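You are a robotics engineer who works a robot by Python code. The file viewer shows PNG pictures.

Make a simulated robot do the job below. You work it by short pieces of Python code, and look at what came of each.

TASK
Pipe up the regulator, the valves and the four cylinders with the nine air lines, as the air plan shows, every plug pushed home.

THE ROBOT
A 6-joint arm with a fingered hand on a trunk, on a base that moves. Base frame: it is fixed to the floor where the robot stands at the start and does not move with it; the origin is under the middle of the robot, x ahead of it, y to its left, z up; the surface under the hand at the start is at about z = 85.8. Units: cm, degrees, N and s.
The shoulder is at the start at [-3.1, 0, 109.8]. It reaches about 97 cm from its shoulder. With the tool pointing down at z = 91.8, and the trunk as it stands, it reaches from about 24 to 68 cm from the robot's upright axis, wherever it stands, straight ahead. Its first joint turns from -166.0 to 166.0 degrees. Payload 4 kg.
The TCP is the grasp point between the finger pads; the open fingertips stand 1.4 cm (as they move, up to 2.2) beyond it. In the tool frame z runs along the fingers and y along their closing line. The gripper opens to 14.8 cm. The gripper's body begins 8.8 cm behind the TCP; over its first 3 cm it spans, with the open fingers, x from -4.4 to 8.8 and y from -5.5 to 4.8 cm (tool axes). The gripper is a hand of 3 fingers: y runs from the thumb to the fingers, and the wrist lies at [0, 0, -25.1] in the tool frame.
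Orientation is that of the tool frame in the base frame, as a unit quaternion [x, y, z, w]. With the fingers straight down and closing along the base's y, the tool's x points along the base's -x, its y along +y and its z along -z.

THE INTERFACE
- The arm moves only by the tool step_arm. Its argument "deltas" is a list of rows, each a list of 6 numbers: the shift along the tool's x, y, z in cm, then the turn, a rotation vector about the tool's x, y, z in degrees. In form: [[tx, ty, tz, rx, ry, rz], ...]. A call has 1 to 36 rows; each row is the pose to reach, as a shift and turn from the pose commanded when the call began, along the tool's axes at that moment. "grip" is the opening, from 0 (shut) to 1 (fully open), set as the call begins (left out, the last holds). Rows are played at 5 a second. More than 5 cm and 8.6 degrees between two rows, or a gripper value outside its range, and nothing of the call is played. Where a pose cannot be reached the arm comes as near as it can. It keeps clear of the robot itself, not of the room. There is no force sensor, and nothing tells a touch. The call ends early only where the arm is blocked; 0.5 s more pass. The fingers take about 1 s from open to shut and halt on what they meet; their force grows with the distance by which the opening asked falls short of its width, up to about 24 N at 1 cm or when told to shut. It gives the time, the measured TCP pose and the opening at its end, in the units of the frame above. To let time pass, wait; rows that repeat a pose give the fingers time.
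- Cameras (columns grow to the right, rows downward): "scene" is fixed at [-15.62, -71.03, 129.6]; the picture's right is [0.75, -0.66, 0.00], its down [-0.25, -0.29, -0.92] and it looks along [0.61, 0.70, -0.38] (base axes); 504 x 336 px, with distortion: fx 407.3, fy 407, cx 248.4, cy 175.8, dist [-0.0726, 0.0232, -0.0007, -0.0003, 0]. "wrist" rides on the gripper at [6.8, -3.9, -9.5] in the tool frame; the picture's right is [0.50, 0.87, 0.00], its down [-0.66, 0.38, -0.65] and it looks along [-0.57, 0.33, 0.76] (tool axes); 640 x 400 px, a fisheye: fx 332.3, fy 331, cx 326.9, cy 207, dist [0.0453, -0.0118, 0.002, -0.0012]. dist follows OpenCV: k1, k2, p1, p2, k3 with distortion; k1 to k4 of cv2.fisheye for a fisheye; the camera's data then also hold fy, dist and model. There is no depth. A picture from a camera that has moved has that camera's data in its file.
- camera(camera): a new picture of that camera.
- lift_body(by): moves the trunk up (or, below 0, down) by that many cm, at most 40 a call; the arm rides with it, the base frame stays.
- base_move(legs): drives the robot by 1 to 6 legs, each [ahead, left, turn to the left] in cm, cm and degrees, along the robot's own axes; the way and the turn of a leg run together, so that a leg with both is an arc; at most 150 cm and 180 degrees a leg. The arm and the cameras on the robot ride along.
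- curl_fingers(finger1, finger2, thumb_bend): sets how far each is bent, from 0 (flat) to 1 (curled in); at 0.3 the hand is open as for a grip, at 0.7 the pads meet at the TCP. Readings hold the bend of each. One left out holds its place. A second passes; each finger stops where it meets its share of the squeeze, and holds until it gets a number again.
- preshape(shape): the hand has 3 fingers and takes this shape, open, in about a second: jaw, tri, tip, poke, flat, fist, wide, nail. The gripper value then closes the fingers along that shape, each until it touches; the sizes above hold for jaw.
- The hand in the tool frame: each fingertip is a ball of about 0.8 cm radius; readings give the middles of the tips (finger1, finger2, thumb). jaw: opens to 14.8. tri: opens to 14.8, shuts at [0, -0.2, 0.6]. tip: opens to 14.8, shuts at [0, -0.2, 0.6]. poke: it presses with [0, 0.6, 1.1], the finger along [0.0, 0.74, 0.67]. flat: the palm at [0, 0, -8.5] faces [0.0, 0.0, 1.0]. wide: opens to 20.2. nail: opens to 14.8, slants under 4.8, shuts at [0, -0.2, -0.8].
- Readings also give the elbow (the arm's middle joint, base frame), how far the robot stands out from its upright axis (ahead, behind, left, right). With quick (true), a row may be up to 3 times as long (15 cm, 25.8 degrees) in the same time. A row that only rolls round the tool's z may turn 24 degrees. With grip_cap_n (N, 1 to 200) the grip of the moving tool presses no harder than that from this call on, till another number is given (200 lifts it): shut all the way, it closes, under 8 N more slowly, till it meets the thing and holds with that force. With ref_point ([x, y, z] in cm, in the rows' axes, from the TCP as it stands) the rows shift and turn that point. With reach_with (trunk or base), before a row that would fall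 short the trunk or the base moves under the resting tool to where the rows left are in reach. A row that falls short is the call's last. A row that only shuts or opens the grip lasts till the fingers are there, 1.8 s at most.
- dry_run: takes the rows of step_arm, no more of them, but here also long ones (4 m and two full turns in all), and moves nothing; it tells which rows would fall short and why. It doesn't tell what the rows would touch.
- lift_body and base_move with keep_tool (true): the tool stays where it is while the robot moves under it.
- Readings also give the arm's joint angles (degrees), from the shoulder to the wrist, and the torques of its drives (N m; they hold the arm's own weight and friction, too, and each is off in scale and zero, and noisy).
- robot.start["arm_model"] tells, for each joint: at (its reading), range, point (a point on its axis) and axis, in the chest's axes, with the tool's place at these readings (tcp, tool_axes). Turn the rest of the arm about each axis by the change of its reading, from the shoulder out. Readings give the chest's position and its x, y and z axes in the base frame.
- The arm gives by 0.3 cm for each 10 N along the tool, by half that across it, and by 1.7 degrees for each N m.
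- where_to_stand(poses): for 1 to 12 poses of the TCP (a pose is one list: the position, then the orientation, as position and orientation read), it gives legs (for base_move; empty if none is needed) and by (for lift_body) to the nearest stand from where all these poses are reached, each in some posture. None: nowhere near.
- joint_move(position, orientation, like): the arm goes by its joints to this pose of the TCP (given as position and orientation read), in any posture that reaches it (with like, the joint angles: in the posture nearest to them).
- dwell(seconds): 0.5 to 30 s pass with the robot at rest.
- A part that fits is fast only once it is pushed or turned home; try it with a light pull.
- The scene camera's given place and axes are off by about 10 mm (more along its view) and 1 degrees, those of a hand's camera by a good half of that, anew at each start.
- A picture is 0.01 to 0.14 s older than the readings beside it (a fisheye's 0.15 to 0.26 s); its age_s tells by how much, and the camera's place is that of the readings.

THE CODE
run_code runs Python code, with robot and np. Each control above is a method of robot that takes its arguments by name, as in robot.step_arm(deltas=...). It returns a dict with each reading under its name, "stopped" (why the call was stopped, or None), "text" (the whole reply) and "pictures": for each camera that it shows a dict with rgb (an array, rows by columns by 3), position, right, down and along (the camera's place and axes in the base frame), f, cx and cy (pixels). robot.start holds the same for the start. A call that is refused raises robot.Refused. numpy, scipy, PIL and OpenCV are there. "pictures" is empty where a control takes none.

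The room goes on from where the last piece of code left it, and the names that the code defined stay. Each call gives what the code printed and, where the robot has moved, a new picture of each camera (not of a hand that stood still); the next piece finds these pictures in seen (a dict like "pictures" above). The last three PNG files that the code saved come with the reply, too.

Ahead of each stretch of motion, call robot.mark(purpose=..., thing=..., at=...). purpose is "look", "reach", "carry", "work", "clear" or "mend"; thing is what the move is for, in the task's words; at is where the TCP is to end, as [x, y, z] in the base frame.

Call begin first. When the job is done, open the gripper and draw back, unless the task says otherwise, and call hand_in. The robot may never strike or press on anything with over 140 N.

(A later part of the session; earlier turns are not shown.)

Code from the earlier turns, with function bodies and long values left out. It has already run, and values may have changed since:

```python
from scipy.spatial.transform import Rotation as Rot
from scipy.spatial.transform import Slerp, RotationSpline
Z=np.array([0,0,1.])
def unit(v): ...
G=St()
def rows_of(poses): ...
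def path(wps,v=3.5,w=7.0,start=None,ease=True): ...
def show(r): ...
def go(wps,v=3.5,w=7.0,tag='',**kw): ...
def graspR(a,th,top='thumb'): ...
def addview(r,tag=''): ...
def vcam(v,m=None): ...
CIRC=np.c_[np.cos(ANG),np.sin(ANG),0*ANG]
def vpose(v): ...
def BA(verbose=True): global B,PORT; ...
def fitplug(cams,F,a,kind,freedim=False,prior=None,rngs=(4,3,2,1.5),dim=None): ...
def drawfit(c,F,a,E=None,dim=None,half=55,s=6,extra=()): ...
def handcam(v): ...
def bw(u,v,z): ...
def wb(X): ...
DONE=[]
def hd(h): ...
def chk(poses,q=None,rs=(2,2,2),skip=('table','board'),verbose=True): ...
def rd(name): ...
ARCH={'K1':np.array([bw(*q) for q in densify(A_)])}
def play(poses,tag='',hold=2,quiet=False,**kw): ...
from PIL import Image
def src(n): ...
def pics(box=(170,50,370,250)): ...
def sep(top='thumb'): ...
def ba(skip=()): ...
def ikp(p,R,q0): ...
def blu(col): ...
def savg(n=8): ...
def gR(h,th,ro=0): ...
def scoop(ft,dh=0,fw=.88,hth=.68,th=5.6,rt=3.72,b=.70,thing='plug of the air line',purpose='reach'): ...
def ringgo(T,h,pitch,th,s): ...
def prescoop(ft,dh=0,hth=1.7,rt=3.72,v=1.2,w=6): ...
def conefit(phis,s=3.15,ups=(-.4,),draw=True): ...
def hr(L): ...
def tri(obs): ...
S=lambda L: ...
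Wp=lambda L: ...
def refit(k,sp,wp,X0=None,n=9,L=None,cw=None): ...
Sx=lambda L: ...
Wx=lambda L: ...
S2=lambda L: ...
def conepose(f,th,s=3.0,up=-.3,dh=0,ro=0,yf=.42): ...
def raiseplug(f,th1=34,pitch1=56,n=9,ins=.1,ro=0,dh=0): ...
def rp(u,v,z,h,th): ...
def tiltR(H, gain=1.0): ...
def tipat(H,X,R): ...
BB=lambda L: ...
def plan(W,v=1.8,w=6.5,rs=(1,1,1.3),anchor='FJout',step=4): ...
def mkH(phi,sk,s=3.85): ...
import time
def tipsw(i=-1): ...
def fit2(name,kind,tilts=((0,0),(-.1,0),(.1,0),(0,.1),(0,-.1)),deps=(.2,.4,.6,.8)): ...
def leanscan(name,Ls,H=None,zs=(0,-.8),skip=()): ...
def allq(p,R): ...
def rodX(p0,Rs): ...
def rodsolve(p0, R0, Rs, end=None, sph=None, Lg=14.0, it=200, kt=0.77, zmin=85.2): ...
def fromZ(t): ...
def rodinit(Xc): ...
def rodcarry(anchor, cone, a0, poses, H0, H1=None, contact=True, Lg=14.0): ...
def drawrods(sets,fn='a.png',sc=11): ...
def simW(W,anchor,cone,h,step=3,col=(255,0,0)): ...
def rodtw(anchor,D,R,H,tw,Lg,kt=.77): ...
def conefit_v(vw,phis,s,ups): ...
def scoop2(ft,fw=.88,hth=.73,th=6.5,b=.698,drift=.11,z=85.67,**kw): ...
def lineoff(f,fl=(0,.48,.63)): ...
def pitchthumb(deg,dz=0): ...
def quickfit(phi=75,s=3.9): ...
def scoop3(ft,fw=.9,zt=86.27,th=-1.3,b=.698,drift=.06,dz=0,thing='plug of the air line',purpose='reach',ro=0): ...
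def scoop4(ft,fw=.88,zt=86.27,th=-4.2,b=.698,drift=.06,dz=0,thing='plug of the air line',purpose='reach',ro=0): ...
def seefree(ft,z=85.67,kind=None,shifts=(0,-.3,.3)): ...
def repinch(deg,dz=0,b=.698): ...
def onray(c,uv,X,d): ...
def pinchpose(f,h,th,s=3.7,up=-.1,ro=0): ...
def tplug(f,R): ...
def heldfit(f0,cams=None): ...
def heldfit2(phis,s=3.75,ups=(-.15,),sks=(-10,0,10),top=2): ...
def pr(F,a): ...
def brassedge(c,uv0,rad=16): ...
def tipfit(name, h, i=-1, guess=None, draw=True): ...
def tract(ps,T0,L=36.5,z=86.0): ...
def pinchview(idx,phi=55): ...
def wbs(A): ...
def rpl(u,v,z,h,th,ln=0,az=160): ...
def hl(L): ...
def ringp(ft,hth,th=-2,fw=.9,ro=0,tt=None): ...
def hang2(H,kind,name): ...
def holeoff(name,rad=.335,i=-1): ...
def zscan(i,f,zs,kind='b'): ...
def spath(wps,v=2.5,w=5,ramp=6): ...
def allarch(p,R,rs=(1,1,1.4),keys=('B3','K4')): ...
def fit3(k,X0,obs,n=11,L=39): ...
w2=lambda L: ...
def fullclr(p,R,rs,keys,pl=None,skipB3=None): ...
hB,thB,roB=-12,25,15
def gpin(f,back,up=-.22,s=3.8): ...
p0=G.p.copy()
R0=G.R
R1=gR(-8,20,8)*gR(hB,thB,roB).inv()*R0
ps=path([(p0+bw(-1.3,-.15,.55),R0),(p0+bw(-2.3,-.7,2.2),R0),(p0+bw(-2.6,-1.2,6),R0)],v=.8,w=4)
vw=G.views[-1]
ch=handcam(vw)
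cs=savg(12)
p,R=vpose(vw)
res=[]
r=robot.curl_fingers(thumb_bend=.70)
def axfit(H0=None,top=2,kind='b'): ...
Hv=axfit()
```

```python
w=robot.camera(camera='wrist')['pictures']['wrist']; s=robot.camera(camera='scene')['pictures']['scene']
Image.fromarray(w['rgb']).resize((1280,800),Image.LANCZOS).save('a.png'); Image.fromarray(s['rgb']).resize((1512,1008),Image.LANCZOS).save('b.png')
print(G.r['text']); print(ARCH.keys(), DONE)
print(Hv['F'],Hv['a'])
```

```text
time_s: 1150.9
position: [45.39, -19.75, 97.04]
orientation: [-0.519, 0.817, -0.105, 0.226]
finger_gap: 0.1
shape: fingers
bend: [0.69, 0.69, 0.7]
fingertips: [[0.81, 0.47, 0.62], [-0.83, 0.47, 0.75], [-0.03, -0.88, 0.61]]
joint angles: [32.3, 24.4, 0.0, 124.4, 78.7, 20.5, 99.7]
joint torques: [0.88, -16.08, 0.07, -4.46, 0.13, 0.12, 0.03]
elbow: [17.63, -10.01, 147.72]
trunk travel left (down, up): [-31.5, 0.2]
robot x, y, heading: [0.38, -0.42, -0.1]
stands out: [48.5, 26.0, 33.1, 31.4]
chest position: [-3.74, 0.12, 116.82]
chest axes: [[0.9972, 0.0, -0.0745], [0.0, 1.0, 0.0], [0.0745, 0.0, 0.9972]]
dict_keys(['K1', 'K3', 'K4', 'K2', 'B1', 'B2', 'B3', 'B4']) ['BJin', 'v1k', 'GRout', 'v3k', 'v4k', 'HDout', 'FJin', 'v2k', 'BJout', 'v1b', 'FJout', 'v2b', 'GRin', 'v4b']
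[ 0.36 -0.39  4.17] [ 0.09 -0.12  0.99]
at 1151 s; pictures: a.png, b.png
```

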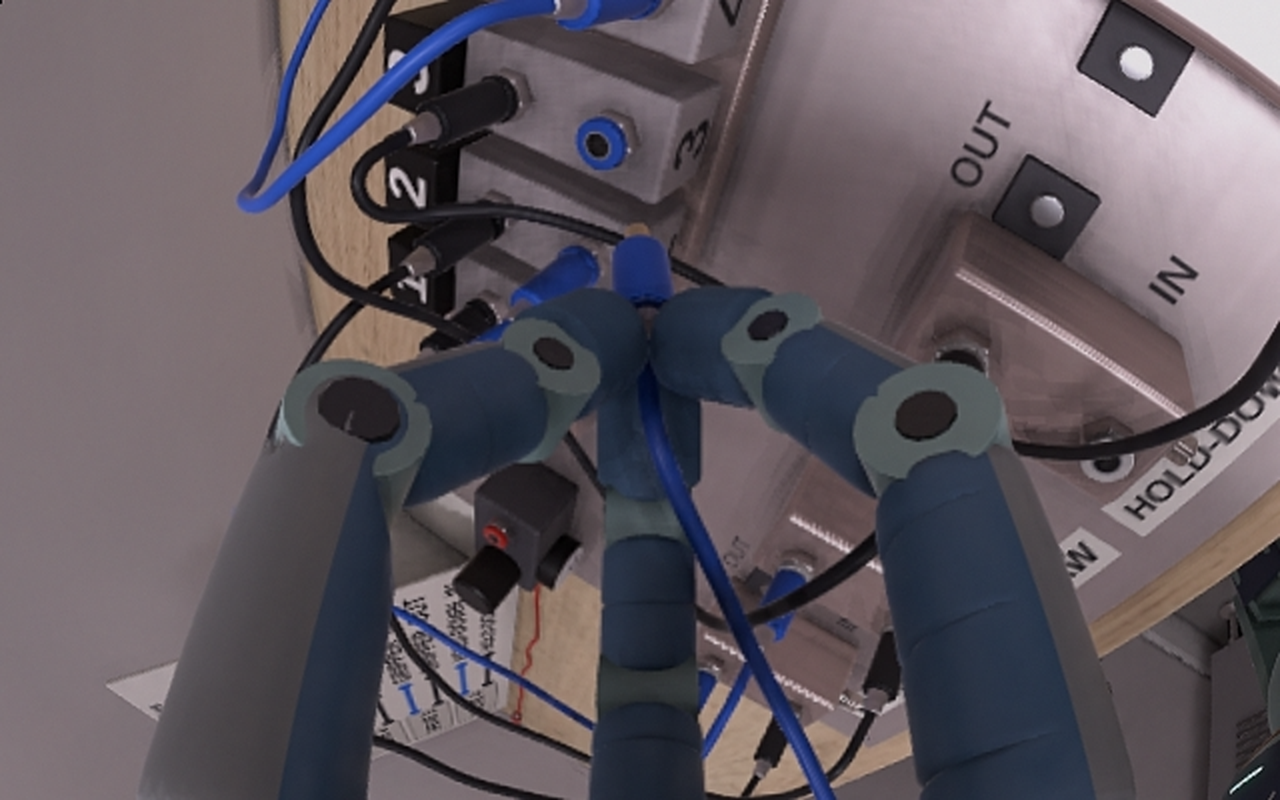

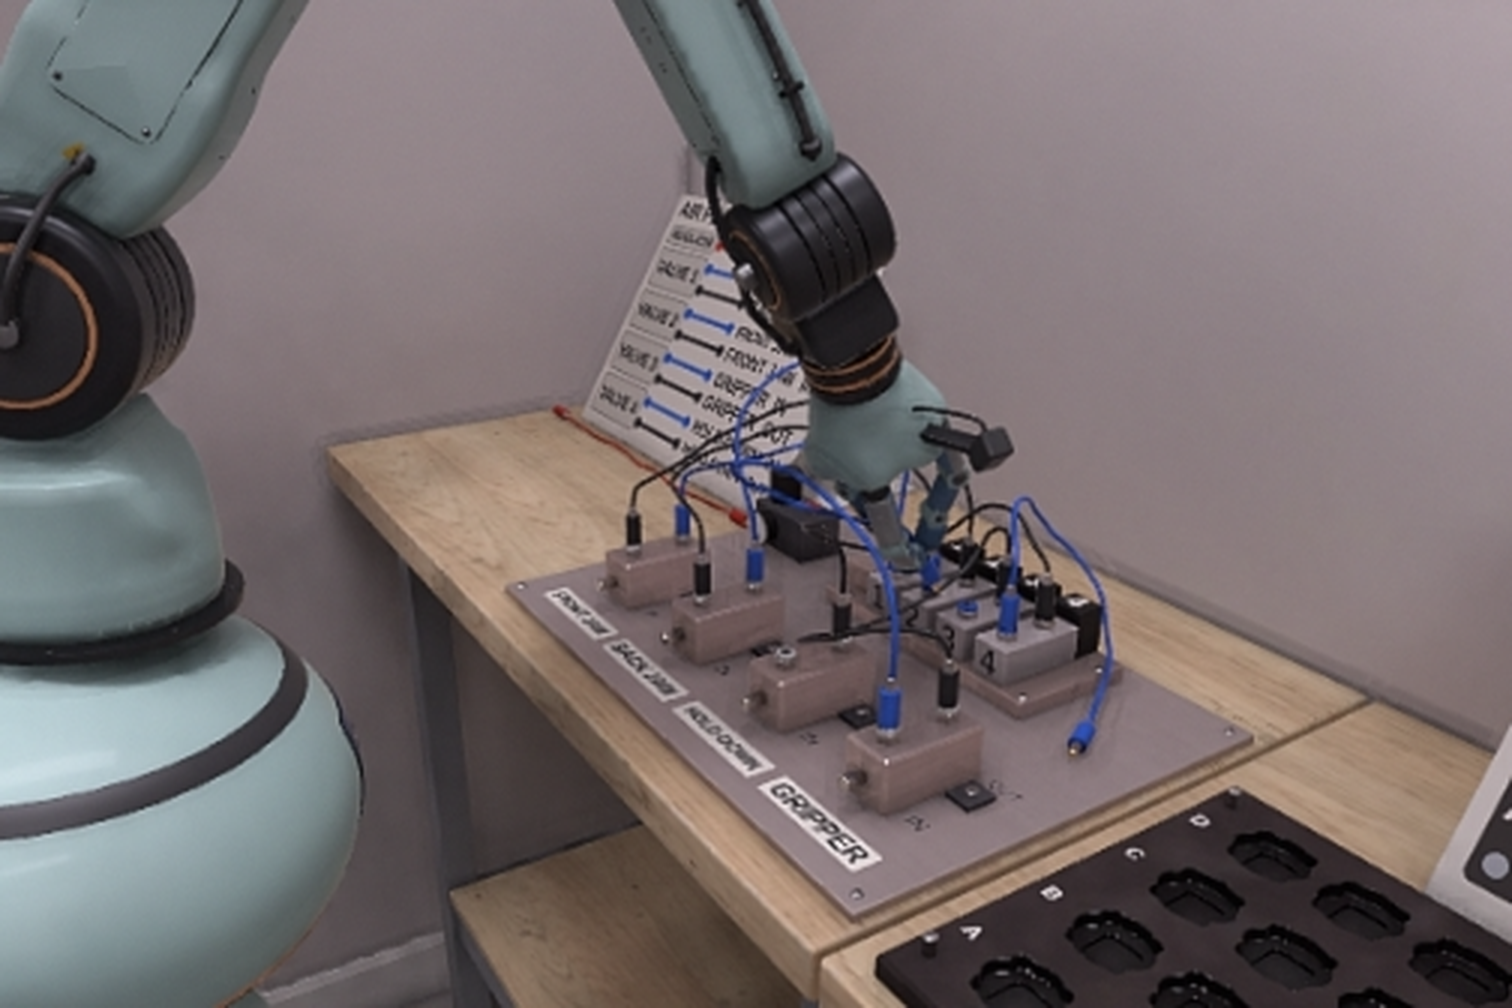

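```python
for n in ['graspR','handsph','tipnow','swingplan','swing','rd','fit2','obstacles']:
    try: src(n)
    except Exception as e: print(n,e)
P=PORT['v3b']
for h in (30,40,50,60,70,80):
    R=graspR(hd(h),0)
    for zc in (5.4,2.95,2.1):
        print(h,zc,fullclr(P+Z*zc,R,(1,1,1.4),('K3','K4','B4','K2','B2','B1','K1')))
    print(np.round(ikp(P+Z*5.4,R,np.array(G.r['joint angles']))))
```

```text
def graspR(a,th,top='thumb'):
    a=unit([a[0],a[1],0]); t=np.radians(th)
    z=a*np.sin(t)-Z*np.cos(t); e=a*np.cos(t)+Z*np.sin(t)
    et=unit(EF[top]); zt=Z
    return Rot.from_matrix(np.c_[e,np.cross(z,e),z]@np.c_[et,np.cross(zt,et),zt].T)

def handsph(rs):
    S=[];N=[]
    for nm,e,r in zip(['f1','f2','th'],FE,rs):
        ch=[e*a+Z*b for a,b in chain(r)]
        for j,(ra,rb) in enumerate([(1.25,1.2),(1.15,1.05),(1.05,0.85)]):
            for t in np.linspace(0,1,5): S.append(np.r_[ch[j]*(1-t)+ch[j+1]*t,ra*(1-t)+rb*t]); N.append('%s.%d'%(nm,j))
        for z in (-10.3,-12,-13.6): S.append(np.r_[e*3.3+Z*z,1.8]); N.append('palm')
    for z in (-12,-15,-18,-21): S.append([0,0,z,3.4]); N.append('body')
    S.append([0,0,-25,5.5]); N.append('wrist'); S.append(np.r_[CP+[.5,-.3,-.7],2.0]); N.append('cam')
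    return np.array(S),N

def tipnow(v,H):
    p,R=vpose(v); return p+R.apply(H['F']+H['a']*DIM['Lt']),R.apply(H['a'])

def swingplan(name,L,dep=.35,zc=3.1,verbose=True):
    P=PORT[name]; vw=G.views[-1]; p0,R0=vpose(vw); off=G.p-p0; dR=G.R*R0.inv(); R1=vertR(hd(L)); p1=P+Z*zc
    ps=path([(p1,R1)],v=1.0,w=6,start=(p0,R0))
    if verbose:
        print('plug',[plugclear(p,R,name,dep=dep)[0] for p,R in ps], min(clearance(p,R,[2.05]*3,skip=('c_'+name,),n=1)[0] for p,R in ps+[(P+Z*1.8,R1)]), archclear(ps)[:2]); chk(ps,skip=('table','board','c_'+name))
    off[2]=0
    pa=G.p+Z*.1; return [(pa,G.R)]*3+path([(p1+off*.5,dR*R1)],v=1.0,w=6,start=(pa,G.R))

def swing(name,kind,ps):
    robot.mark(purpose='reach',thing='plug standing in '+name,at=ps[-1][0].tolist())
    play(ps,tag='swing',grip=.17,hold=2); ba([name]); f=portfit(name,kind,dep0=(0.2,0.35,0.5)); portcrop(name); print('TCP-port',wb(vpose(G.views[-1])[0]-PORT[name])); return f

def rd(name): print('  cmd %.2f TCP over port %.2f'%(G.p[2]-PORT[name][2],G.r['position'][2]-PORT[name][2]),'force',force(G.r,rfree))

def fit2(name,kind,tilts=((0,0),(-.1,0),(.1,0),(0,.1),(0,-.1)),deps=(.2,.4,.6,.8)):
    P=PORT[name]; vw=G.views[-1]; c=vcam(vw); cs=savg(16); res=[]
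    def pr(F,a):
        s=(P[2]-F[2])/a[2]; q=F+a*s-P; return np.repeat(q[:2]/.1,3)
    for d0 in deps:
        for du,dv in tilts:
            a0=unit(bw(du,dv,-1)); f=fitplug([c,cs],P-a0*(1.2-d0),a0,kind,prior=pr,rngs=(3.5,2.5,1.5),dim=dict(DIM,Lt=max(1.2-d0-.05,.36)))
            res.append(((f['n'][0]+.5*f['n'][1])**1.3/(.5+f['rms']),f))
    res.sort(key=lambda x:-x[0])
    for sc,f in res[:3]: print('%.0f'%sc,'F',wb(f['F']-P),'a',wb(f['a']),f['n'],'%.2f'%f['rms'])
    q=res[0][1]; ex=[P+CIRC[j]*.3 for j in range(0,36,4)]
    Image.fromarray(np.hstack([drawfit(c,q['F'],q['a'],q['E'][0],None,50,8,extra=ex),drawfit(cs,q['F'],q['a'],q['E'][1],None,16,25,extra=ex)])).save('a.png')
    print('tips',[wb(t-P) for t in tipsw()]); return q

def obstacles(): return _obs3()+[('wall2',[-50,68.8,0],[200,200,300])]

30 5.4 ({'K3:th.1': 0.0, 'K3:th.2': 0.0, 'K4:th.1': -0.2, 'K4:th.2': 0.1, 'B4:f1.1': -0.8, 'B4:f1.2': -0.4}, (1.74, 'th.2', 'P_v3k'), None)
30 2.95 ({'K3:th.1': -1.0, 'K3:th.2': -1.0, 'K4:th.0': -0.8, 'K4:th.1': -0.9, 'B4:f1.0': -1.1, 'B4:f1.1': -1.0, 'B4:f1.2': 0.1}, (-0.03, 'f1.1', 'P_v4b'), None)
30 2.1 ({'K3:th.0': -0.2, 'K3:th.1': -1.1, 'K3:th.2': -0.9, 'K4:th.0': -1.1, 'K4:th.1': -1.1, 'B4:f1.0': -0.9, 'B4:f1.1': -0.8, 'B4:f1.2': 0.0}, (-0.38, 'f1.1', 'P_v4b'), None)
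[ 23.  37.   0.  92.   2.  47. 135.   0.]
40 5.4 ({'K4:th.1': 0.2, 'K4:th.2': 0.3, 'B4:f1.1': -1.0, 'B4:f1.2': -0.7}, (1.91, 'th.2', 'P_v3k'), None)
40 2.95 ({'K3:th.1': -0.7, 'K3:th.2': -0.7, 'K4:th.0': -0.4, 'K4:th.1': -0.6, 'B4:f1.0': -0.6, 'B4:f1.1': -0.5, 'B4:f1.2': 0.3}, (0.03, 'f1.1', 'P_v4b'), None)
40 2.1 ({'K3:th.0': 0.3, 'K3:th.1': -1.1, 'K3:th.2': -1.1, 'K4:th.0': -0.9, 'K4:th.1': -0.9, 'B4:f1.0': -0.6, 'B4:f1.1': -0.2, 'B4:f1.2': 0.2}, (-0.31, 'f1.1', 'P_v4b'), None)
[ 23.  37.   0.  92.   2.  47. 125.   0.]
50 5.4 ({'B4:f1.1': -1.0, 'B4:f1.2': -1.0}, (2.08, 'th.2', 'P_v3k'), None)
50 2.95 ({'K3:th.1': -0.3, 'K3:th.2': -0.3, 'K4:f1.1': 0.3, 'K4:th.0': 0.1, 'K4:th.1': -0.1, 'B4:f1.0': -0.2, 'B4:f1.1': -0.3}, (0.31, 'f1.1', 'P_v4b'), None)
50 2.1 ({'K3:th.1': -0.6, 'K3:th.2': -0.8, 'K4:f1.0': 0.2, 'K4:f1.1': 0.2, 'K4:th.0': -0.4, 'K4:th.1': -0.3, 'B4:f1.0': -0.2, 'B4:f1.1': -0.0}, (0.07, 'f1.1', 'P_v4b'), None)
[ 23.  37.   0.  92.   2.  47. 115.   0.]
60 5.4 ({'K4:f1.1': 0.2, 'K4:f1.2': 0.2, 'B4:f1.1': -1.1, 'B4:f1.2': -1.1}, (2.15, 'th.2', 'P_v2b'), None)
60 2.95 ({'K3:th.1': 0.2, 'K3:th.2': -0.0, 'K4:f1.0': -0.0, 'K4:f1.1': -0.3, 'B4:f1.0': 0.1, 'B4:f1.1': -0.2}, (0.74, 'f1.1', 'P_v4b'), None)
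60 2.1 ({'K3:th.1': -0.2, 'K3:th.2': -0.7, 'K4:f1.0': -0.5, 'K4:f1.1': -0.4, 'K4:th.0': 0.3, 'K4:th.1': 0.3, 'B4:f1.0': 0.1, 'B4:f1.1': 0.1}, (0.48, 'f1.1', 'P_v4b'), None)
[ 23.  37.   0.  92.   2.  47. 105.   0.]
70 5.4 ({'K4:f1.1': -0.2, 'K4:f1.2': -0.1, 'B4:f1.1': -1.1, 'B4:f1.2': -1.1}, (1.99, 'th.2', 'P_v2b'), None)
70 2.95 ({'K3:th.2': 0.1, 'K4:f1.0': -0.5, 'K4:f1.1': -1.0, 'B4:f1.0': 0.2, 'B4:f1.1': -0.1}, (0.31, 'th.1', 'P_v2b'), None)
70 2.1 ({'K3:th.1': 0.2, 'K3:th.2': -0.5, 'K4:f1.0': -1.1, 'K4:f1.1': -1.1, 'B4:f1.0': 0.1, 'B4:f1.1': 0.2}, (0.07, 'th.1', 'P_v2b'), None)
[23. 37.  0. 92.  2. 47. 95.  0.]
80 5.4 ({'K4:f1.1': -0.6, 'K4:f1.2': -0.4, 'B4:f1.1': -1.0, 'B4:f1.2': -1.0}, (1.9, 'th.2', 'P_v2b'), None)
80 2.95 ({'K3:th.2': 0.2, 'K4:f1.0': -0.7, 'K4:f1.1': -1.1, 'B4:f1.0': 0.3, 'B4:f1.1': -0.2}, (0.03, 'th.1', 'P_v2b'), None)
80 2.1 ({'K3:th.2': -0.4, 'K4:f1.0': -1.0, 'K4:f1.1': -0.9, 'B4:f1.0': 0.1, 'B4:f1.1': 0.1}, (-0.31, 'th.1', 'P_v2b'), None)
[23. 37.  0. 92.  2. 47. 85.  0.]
at 1151 s; pictures: none, as the robot has not moved
```

```python
def upR(H,h):
    R=graspR(hd(h),0); a=R.apply(H['a']); w=np.cross(a,-Z); return Rot.from_rotvec(unit(w)*np.arcsin(np.linalg.norm(w)))*R
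R1=upR(Hv,60); p0,R0=vpose(G.views[-1]); tipT=Hv['F']+Hv['a']*1.2
sl=Slerp([0,1],Rot.concatenate([R0,R1]))
t0=p0+R0.apply(tipT)
W=[(t0+Z*1.3,sl(.12)),(t0*.5+P*.5+Z*(2.3+.8),sl(.6)),(P+Z*2.4,sl(.97)),(P+Z*1.8,R1)]
wp=[tipat(Hv,X,R) for X,R in W]
ps=path(wp,v=1.2,w=6); chk(ps,rs=(1,1,1))
for p,R in ps: print(wb(p),fullclr(p,R,(1,1,1),('K3','K4','B4','K2','B2','B1','K1'))[:2])
print(wbs(ARCH['B4'][::max(1,len(ARCH['B4'])//12)]))
print(robot.dry_run(deltas=rows_of(ps))['text'][:300])
```

```text
rows 15 end q [ 21.  40.   0.  83.  -4.  60. 111.] min margin [131.  78.  99.  25.  95.  55.  48.] min q6 22 max step 13 err 0.01 clear ((3.45, 'th.2', 'P_v3k'), 14)
[ 48.28 -12.22  97.58] ({}, (4.1, 'f1.1', 'P_HDout'))
[ 48.47 -12.33  98.42] ({}, (5.11, 'f1.1', 'P_HDout'))
[ 48.73 -12.44  98.82] ({}, (5.73, 'th.2', 'P_v2b'))
[ 49.07 -12.56  99.18] ({}, (5.79, 'f1.2', 'P_v4b'))
[ 49.47 -12.67  99.48] ({}, (5.69, 'f1.2', 'P_v4b'))
[ 49.9  -12.76  99.72] ({}, (5.57, 'f1.2', 'P_v4b'))
[ 50.34 -12.83  99.9 ] ({}, (5.45, 'f1.2', 'P_v4b'))
[ 50.79 -12.88 100.  ] ({}, (5.34, 'f1.2', 'P_v4b'))
[ 51.21 -12.88 100.02] ({}, (5.22, 'f1.2', 'P_v4b'))
[ 51.67 -12.86  99.95] ({}, (5.06, 'f1.2', 'P_v4b'))
[ 52.18 -12.82  99.78] ({}, (4.86, 'f1.2', 'P_v4b'))
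[ 52.66 -12.78  99.51] ({}, (4.63, 'f1.2', 'P_v4b'))
[ 53.08 -12.73  99.13] ({}, (4.35, 'f1.2', 'P_v4b'))
[ 53.36 -12.69  98.64] ({}, (3.89, 'th.2', 'P_v3k'))
[ 53.41 -12.63  98.1 ] ({'B4:f1.2': 0.1}, (3.45, 'th.2', 'P_v3k'))
[[ 53.33 -16.8   94.08]
 [ 53.09 -16.69  97.66]
 [ 55.01 -14.87  97.07]
 [ 57.31 -12.67  97.06]
 [ 59.69 -10.94  97.34]
 [ 62.23 -10.03  95.62]
 [ 63.97 -10.45  93.06]
 [ 64.41 -13.02  91.63]
 [ 63.57 -15.79  90.45]
 [ 62.11 -18.09  89.02]
 [ 60.4  -20.29  87.74]
 [ 58.06 -22.02  86.74]
 [ 55.44 -23.58  86.32]]
every row is in reach
fingertips at the last pose, as now bent (base frame): [[50.7, -22.1, 97.5], [49.5, -21.1, 97.6], [51.0, -20.5, 97.4]]
at 1151 s; pictures: scene, wrist
```

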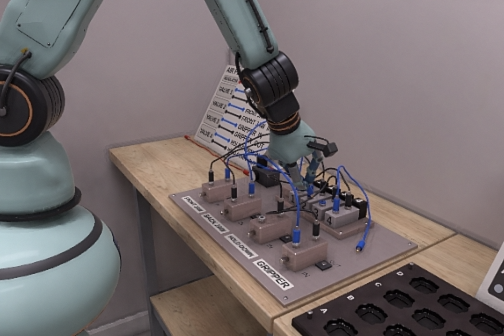

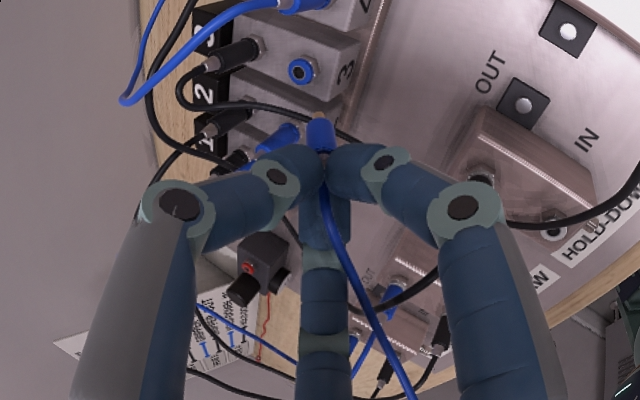

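```python
robot.mark(purpose='mend',thing='blue air line, valve 3 plug back to its port',at=ps[-1][0].tolist())
play(ps,tag='over v3b',hold=2); ba(); Hv2=axfit(); Image.fromarray(G.views[-1]['w']['rgb']).resize((1280,800),Image.LANCZOS).save('b.png')
```

```text
t 1154.5 pos [50.52, -21.28, 98.16] err [-0.05  0.04  0.06] rot err [-0.13  0.05 -0.27] gap 0.09 stopped None
  tips [[0.81, 0.47, 0.62], [-0.83, 0.47, 0.75], [-0.03, -0.88, 0.61]] bend [0.69, 0.69, 0.7] 
  q [20.4, 39.9, 0.0, 83.5, -4.1, 59.6, 111.1] tau [0.12, -22.95, -0.21, -6.03, -0.2, 0.13, -0.03]
[ 0.07 -0.7   4.26] [-0.   -0.2   0.98] [28] 0.30 world a [-0.03  0.12 -0.99] tip [ 53.1  -12.08  92.7 ]
[ 0.09 -0.71  4.21] [ 0.01 -0.21  0.98] [28] 0.31 world a [-0.02  0.12 -0.99] tip [ 53.15 -12.07  92.74]
at 1155 s; pictures: scene, wrist, a.png, b.png
```

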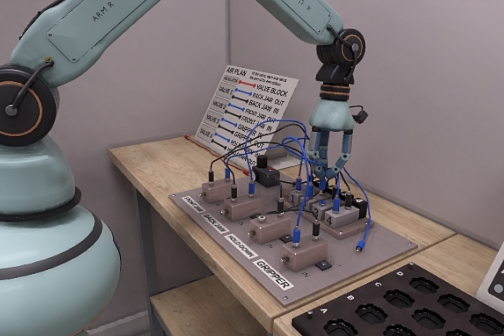

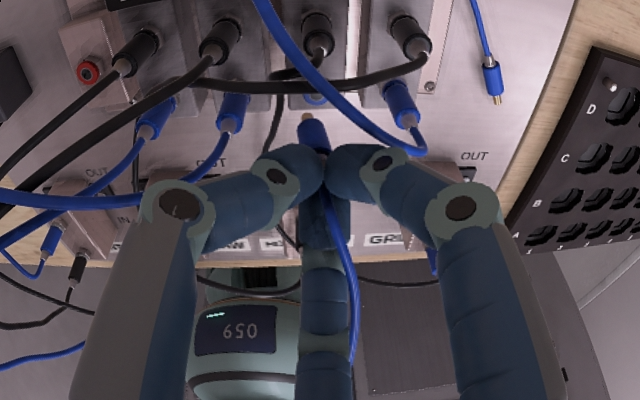

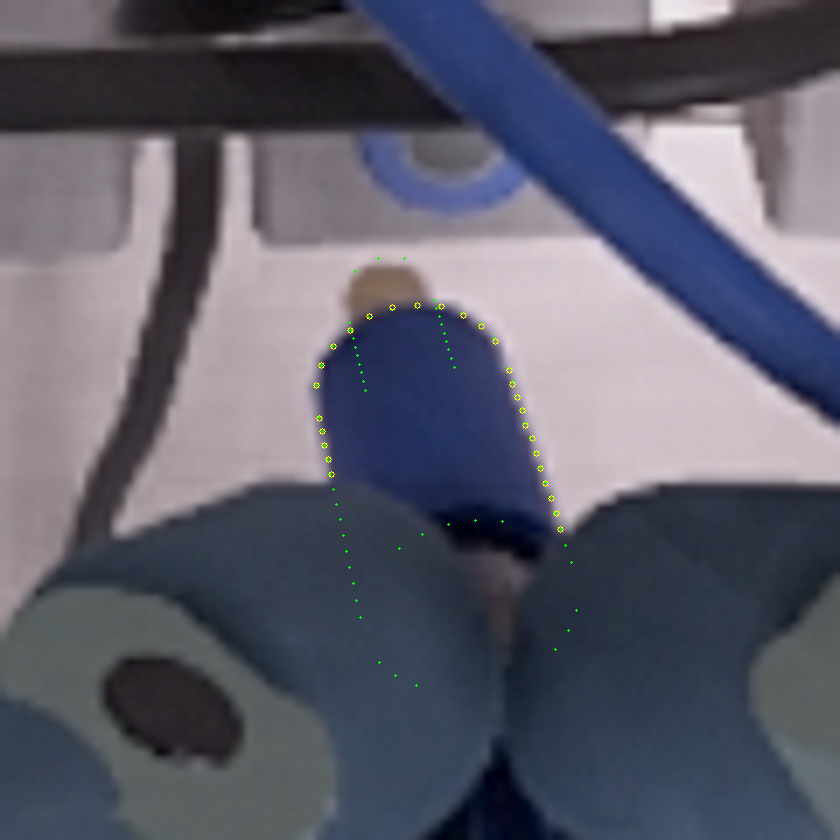

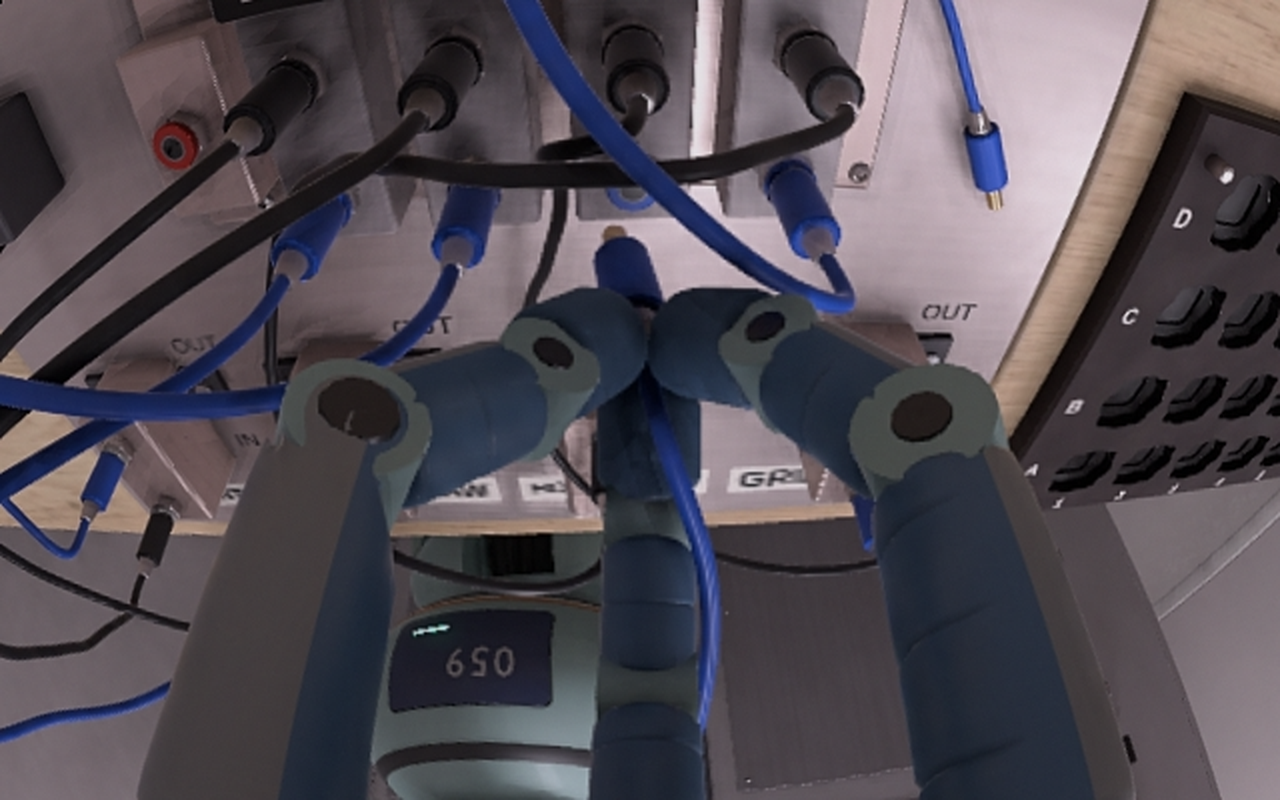

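```python
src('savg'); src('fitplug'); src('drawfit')
cs=savg(16); vw=G.views[-1]; p,R=vpose(vw); c=vcam(vw)
F=p+R.apply(Hv2['F']); a=R.apply(Hv2['a'])
ex=[P+CIRC[j]*.3 for j in range(0,36,4)]
f=fitplug([c,cs],F,a,'b',rngs=(3,2,1.5))
print(wb(f['F']-P),wb(f['a']),f['n'],f['rms'],'tip',wb(f['F']+f['a']*1.2-P), 'cone top tool',R.inv().apply(f['F']-f['a']*3.22-p))
Image.fromarray(np.hstack([drawfit(c,f['F'],f['a'],f['E'][0],None,50,8,extra=ex),drawfit(cs,f['F'],f['a'],f['E'][1],None,20,20,extra=ex)])).save('a.png')
```

```text
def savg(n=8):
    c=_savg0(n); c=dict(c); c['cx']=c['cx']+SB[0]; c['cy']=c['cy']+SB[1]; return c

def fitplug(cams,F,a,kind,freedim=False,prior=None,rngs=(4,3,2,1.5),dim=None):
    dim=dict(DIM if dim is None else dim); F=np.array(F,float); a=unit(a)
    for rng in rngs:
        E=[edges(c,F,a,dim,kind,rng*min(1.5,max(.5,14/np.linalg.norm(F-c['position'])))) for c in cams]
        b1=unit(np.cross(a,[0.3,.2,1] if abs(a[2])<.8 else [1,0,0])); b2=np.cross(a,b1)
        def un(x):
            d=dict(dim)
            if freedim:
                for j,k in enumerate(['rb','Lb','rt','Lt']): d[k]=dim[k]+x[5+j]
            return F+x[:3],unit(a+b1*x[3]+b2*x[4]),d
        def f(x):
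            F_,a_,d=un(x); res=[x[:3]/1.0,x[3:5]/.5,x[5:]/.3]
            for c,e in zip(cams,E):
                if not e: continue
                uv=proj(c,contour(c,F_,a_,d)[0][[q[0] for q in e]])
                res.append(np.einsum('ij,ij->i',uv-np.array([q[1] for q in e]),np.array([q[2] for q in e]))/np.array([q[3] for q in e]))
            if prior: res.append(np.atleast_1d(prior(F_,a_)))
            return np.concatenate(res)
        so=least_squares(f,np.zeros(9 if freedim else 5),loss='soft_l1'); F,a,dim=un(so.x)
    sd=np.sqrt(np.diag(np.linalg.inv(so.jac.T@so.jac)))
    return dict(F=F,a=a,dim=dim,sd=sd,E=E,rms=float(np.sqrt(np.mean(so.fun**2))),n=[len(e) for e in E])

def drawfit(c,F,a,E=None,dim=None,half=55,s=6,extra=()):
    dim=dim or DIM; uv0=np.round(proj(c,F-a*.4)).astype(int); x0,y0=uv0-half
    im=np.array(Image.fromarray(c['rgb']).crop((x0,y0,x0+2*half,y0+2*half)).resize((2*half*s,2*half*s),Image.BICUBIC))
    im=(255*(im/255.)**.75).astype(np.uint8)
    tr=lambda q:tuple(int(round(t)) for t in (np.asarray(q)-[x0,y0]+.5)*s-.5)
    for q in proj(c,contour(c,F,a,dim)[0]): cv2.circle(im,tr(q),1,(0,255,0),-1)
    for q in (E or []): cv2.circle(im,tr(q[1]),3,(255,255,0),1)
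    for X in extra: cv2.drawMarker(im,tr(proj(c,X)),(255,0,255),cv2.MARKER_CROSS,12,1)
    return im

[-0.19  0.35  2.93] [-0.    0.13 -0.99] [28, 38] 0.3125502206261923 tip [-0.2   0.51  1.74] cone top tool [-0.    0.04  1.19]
at 1159 s; pictures: a.png
```

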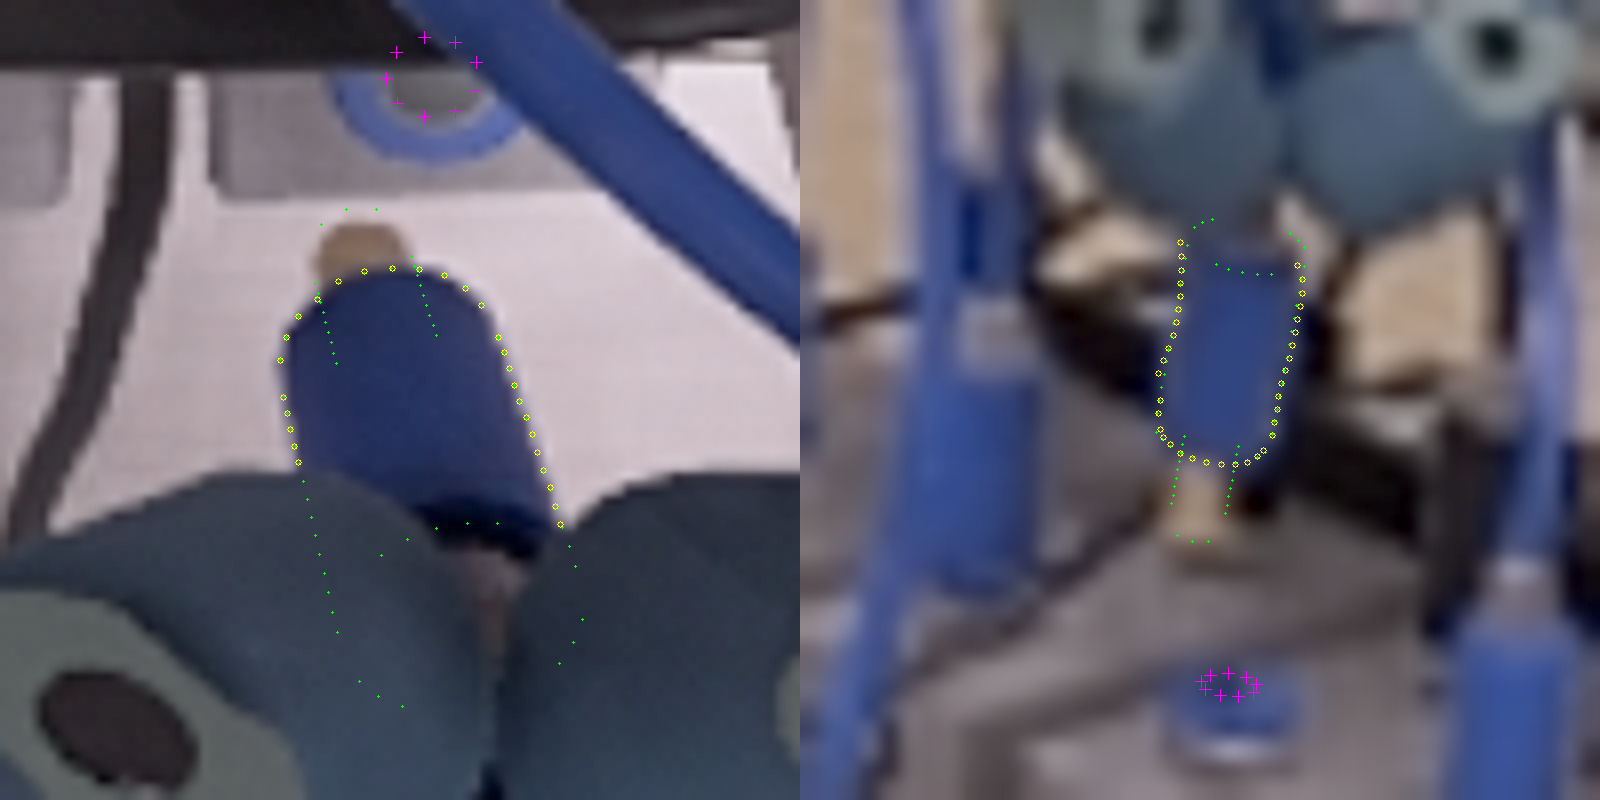

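```python
H=dict(F=R.inv().apply(f['F']-p),a=R.inv().apply(f['a']))
R2=tiltR(H,.85); g=tipat(H,P+Z*.45,R2)
print(fullclr(*g,(1,1,1),('K3','K4','B4','K2','B2','B1','K1')))
go([g],v=.6,w=2.5,tag='at mouth'); ba()
def both(H,name,kind='b'):
    P=PORT[name]; cs=savg(16); vw=G.views[-1]; p,R=vpose(vw); c=vcam(vw); ex=[P+CIRC[j]*.3 for j in range(0,36,4)]
    f=fitplug([c,cs],p+R.apply(H['F']),R.apply(H['a']),kind,rngs=(4,3,2,1.5))
    print('F',wb(f['F']-P),'a',wb(f['a']),f['n'],'%.2f'%f['rms'],'tip',wb(f['F']+f['a']*1.2-P), 'cone top tool',R.inv().apply(f['F']-f['a']*3.22-p))
    Image.fromarray(np.hstack([drawfit(c,f['F'],f['a'],f['E'][0],None,50,8,extra=ex),drawfit(cs,f['F'],f['a'],f['E'][1],None,20,20,extra=ex)])).save('a.png')
    return dict(F=R.inv().apply(f['F']-p),a=R.inv().apply(f['a']))
H=both(H,'v3b')
```

```text
({'K4:f1.1': 0.0, 'K4:f1.2': 0.0, 'B4:f1.1': -0.4, 'B4:f1.2': -0.7}, (2.31, 'th.2', 'P_v2b'), None)
t 1164.1 pos [50.68, -21.16, 96.94] err [-0.09  0.07  0.11] rot err [ 0.02  0.34 -0.38] gap 0.09 stopped None
  tips [[0.81, 0.47, 0.62], [-0.83, 0.47, 0.75], [-0.03, -0.88, 0.61]] bend [0.69, 0.69, 0.7] 
  q [17.5, 40.9, 0.0, 84.6, -11.5, 57.5, 119.1] tau [1.13, -22.51, -0.09, -5.79, -0.24, 0.03, 0.0]
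F [-0.04  0.03  1.61] a [-0.05  0.02 -1.  ] [26, 34] 0.32 tip [-0.1   0.05  0.41] cone top tool [ 0.05 -0.02  1.21]
at 1164 s; pictures: scene, wrist, a.png
```

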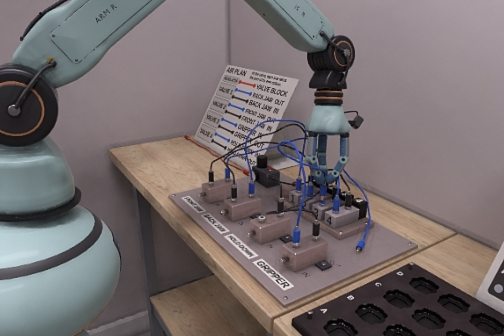

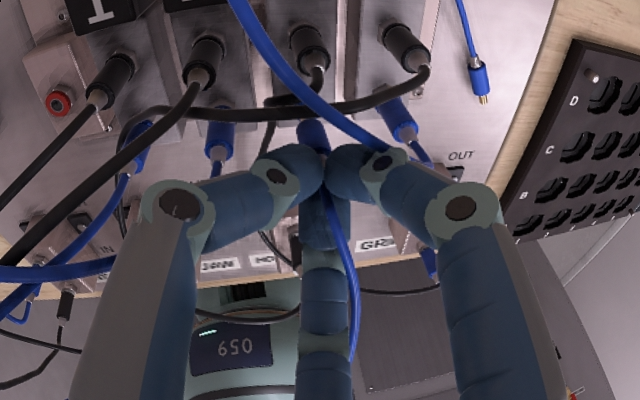

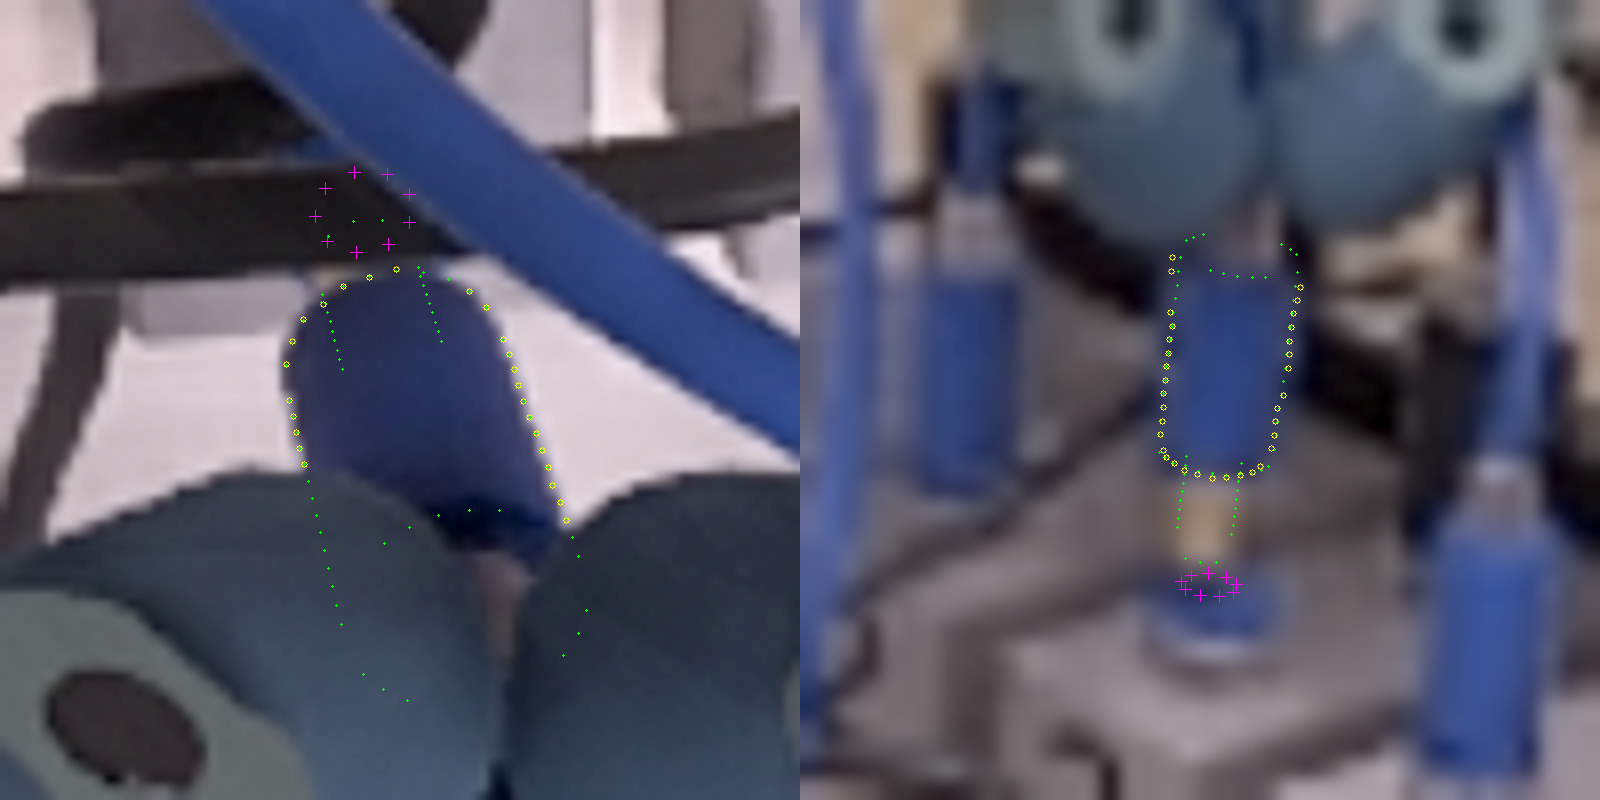

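```python
rfree=G.r
g1=tipat(H,P+Z*.15+bw(.02,0,0),vpose(G.views[-1])[1]); g2=(g1[0]-Z*.8,g1[1])
robot.mark(purpose='work',thing='enter the plug in valve 3 blue port',at=g2[0].tolist())
play(path([g1],v=.3,ease=False)+[g1]+path([g2],v=.25,ease=False,start=g1),tag='enter'); rd('v3b'); ba(); H1=both(H,'v3b')
```

```text
t 1165.8 pos [50.8, -21.13, 96.1] err [-0.08  0.17  0.32] rot err [ 0.03  0.34 -0.23] gap 0.06 stopped None
  tips [[0.62, 0.54, 0.63], [-0.83, 0.47, 0.75], [-0.03, -0.88, 0.61]] bend [0.69, 0.69, 0.7] 
  q [17.4, 41.8, 0.0, 84.4, -11.7, 56.7, 119.3] tau [1.24, -19.76, 0.01, -4.69, -0.13, -0.02, 0.05]
  cmd 4.88 TCP over port 5.20 force [0.33 0.27 4.41]
F [ 0.09 -0.02  0.97] a [-0.05 -0.01 -1.  ] [16, 34] 0.35 tip [ 0.02 -0.04 -0.23] cone top tool [ 0.11 -0.01  0.95]
at 1166 s; pictures: scene, wrist, a.png
```

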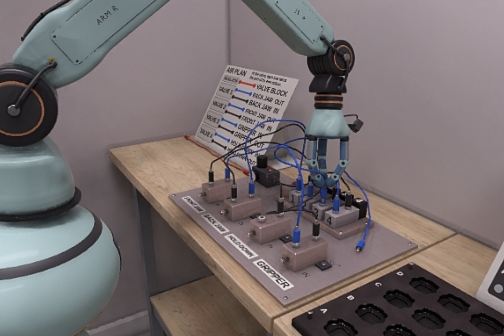

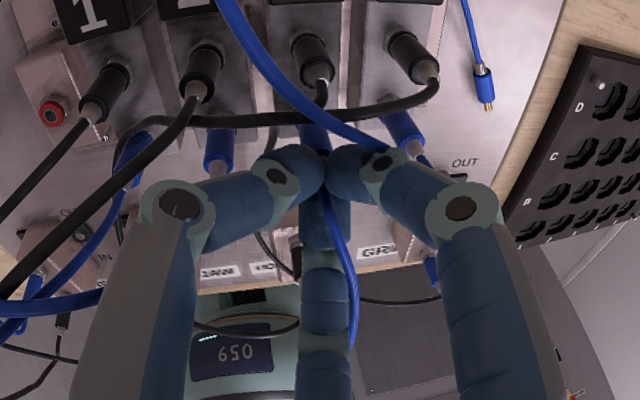

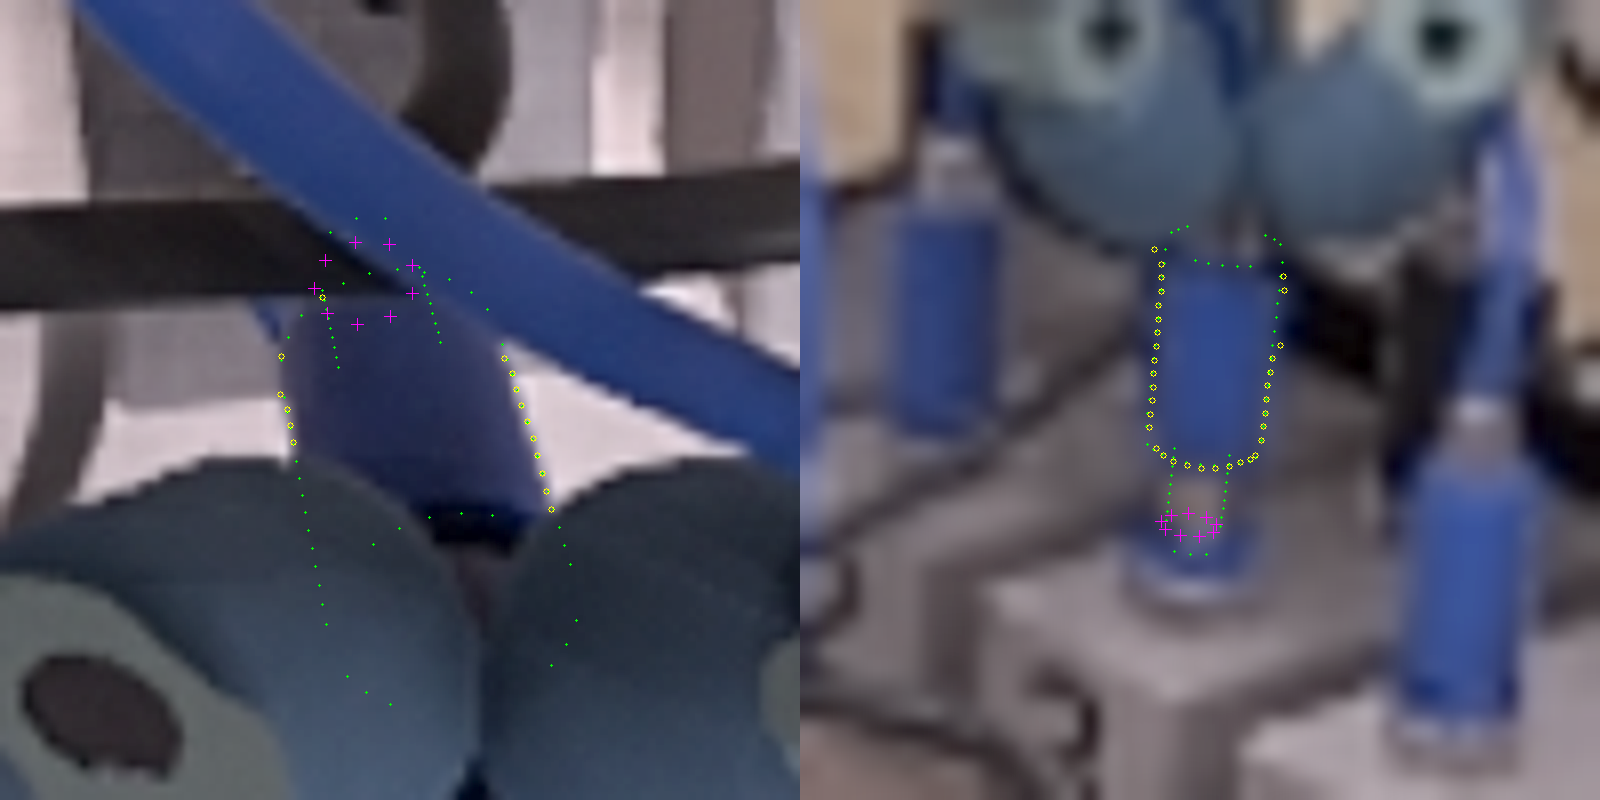

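```python
g3=(G.p-Z*.6,G.R)
play(path([g3],v=.2,ease=False),tag='enter2'); rd('v3b'); ba(); H1=both(H1,'v3b'); print([wb(t-P) for t in tipsw()])
```

```text
t 1167.2 pos [50.83, -21.16, 95.68] err [-0.05  0.14  0.5 ] rot err [-0.    0.24 -0.22] gap 0.01 stopped None
  tips [[0.78, 0.45, 0.59], [-0.81, 0.43, 0.67], [-0.03, -0.88, 0.61]] bend [0.7, 0.69, 0.7] 
  q [17.4, 42.2, 0.0, 84.5, -11.8, 56.2, 119.5] tau [0.81, -17.52, -0.23, -3.51, 0.1, -0.2, 0.04]
  cmd 4.28 TCP over port 4.78 force [ 0.2  -0.16  8.69]
F [ 0.03 -0.01  0.83] a [-0.06 -0.01 -1.  ] [12, 26] 0.33 tip [-0.04 -0.02 -0.37] cone top tool [0.09 0.05 0.72]
[array([ 0.65, -0.65,  4.24]), array([-0.73,  0.15,  4.2 ]), array([0.59, 0.88, 3.95])]
at 1168 s; pictures: scene, wrist, a.png
```

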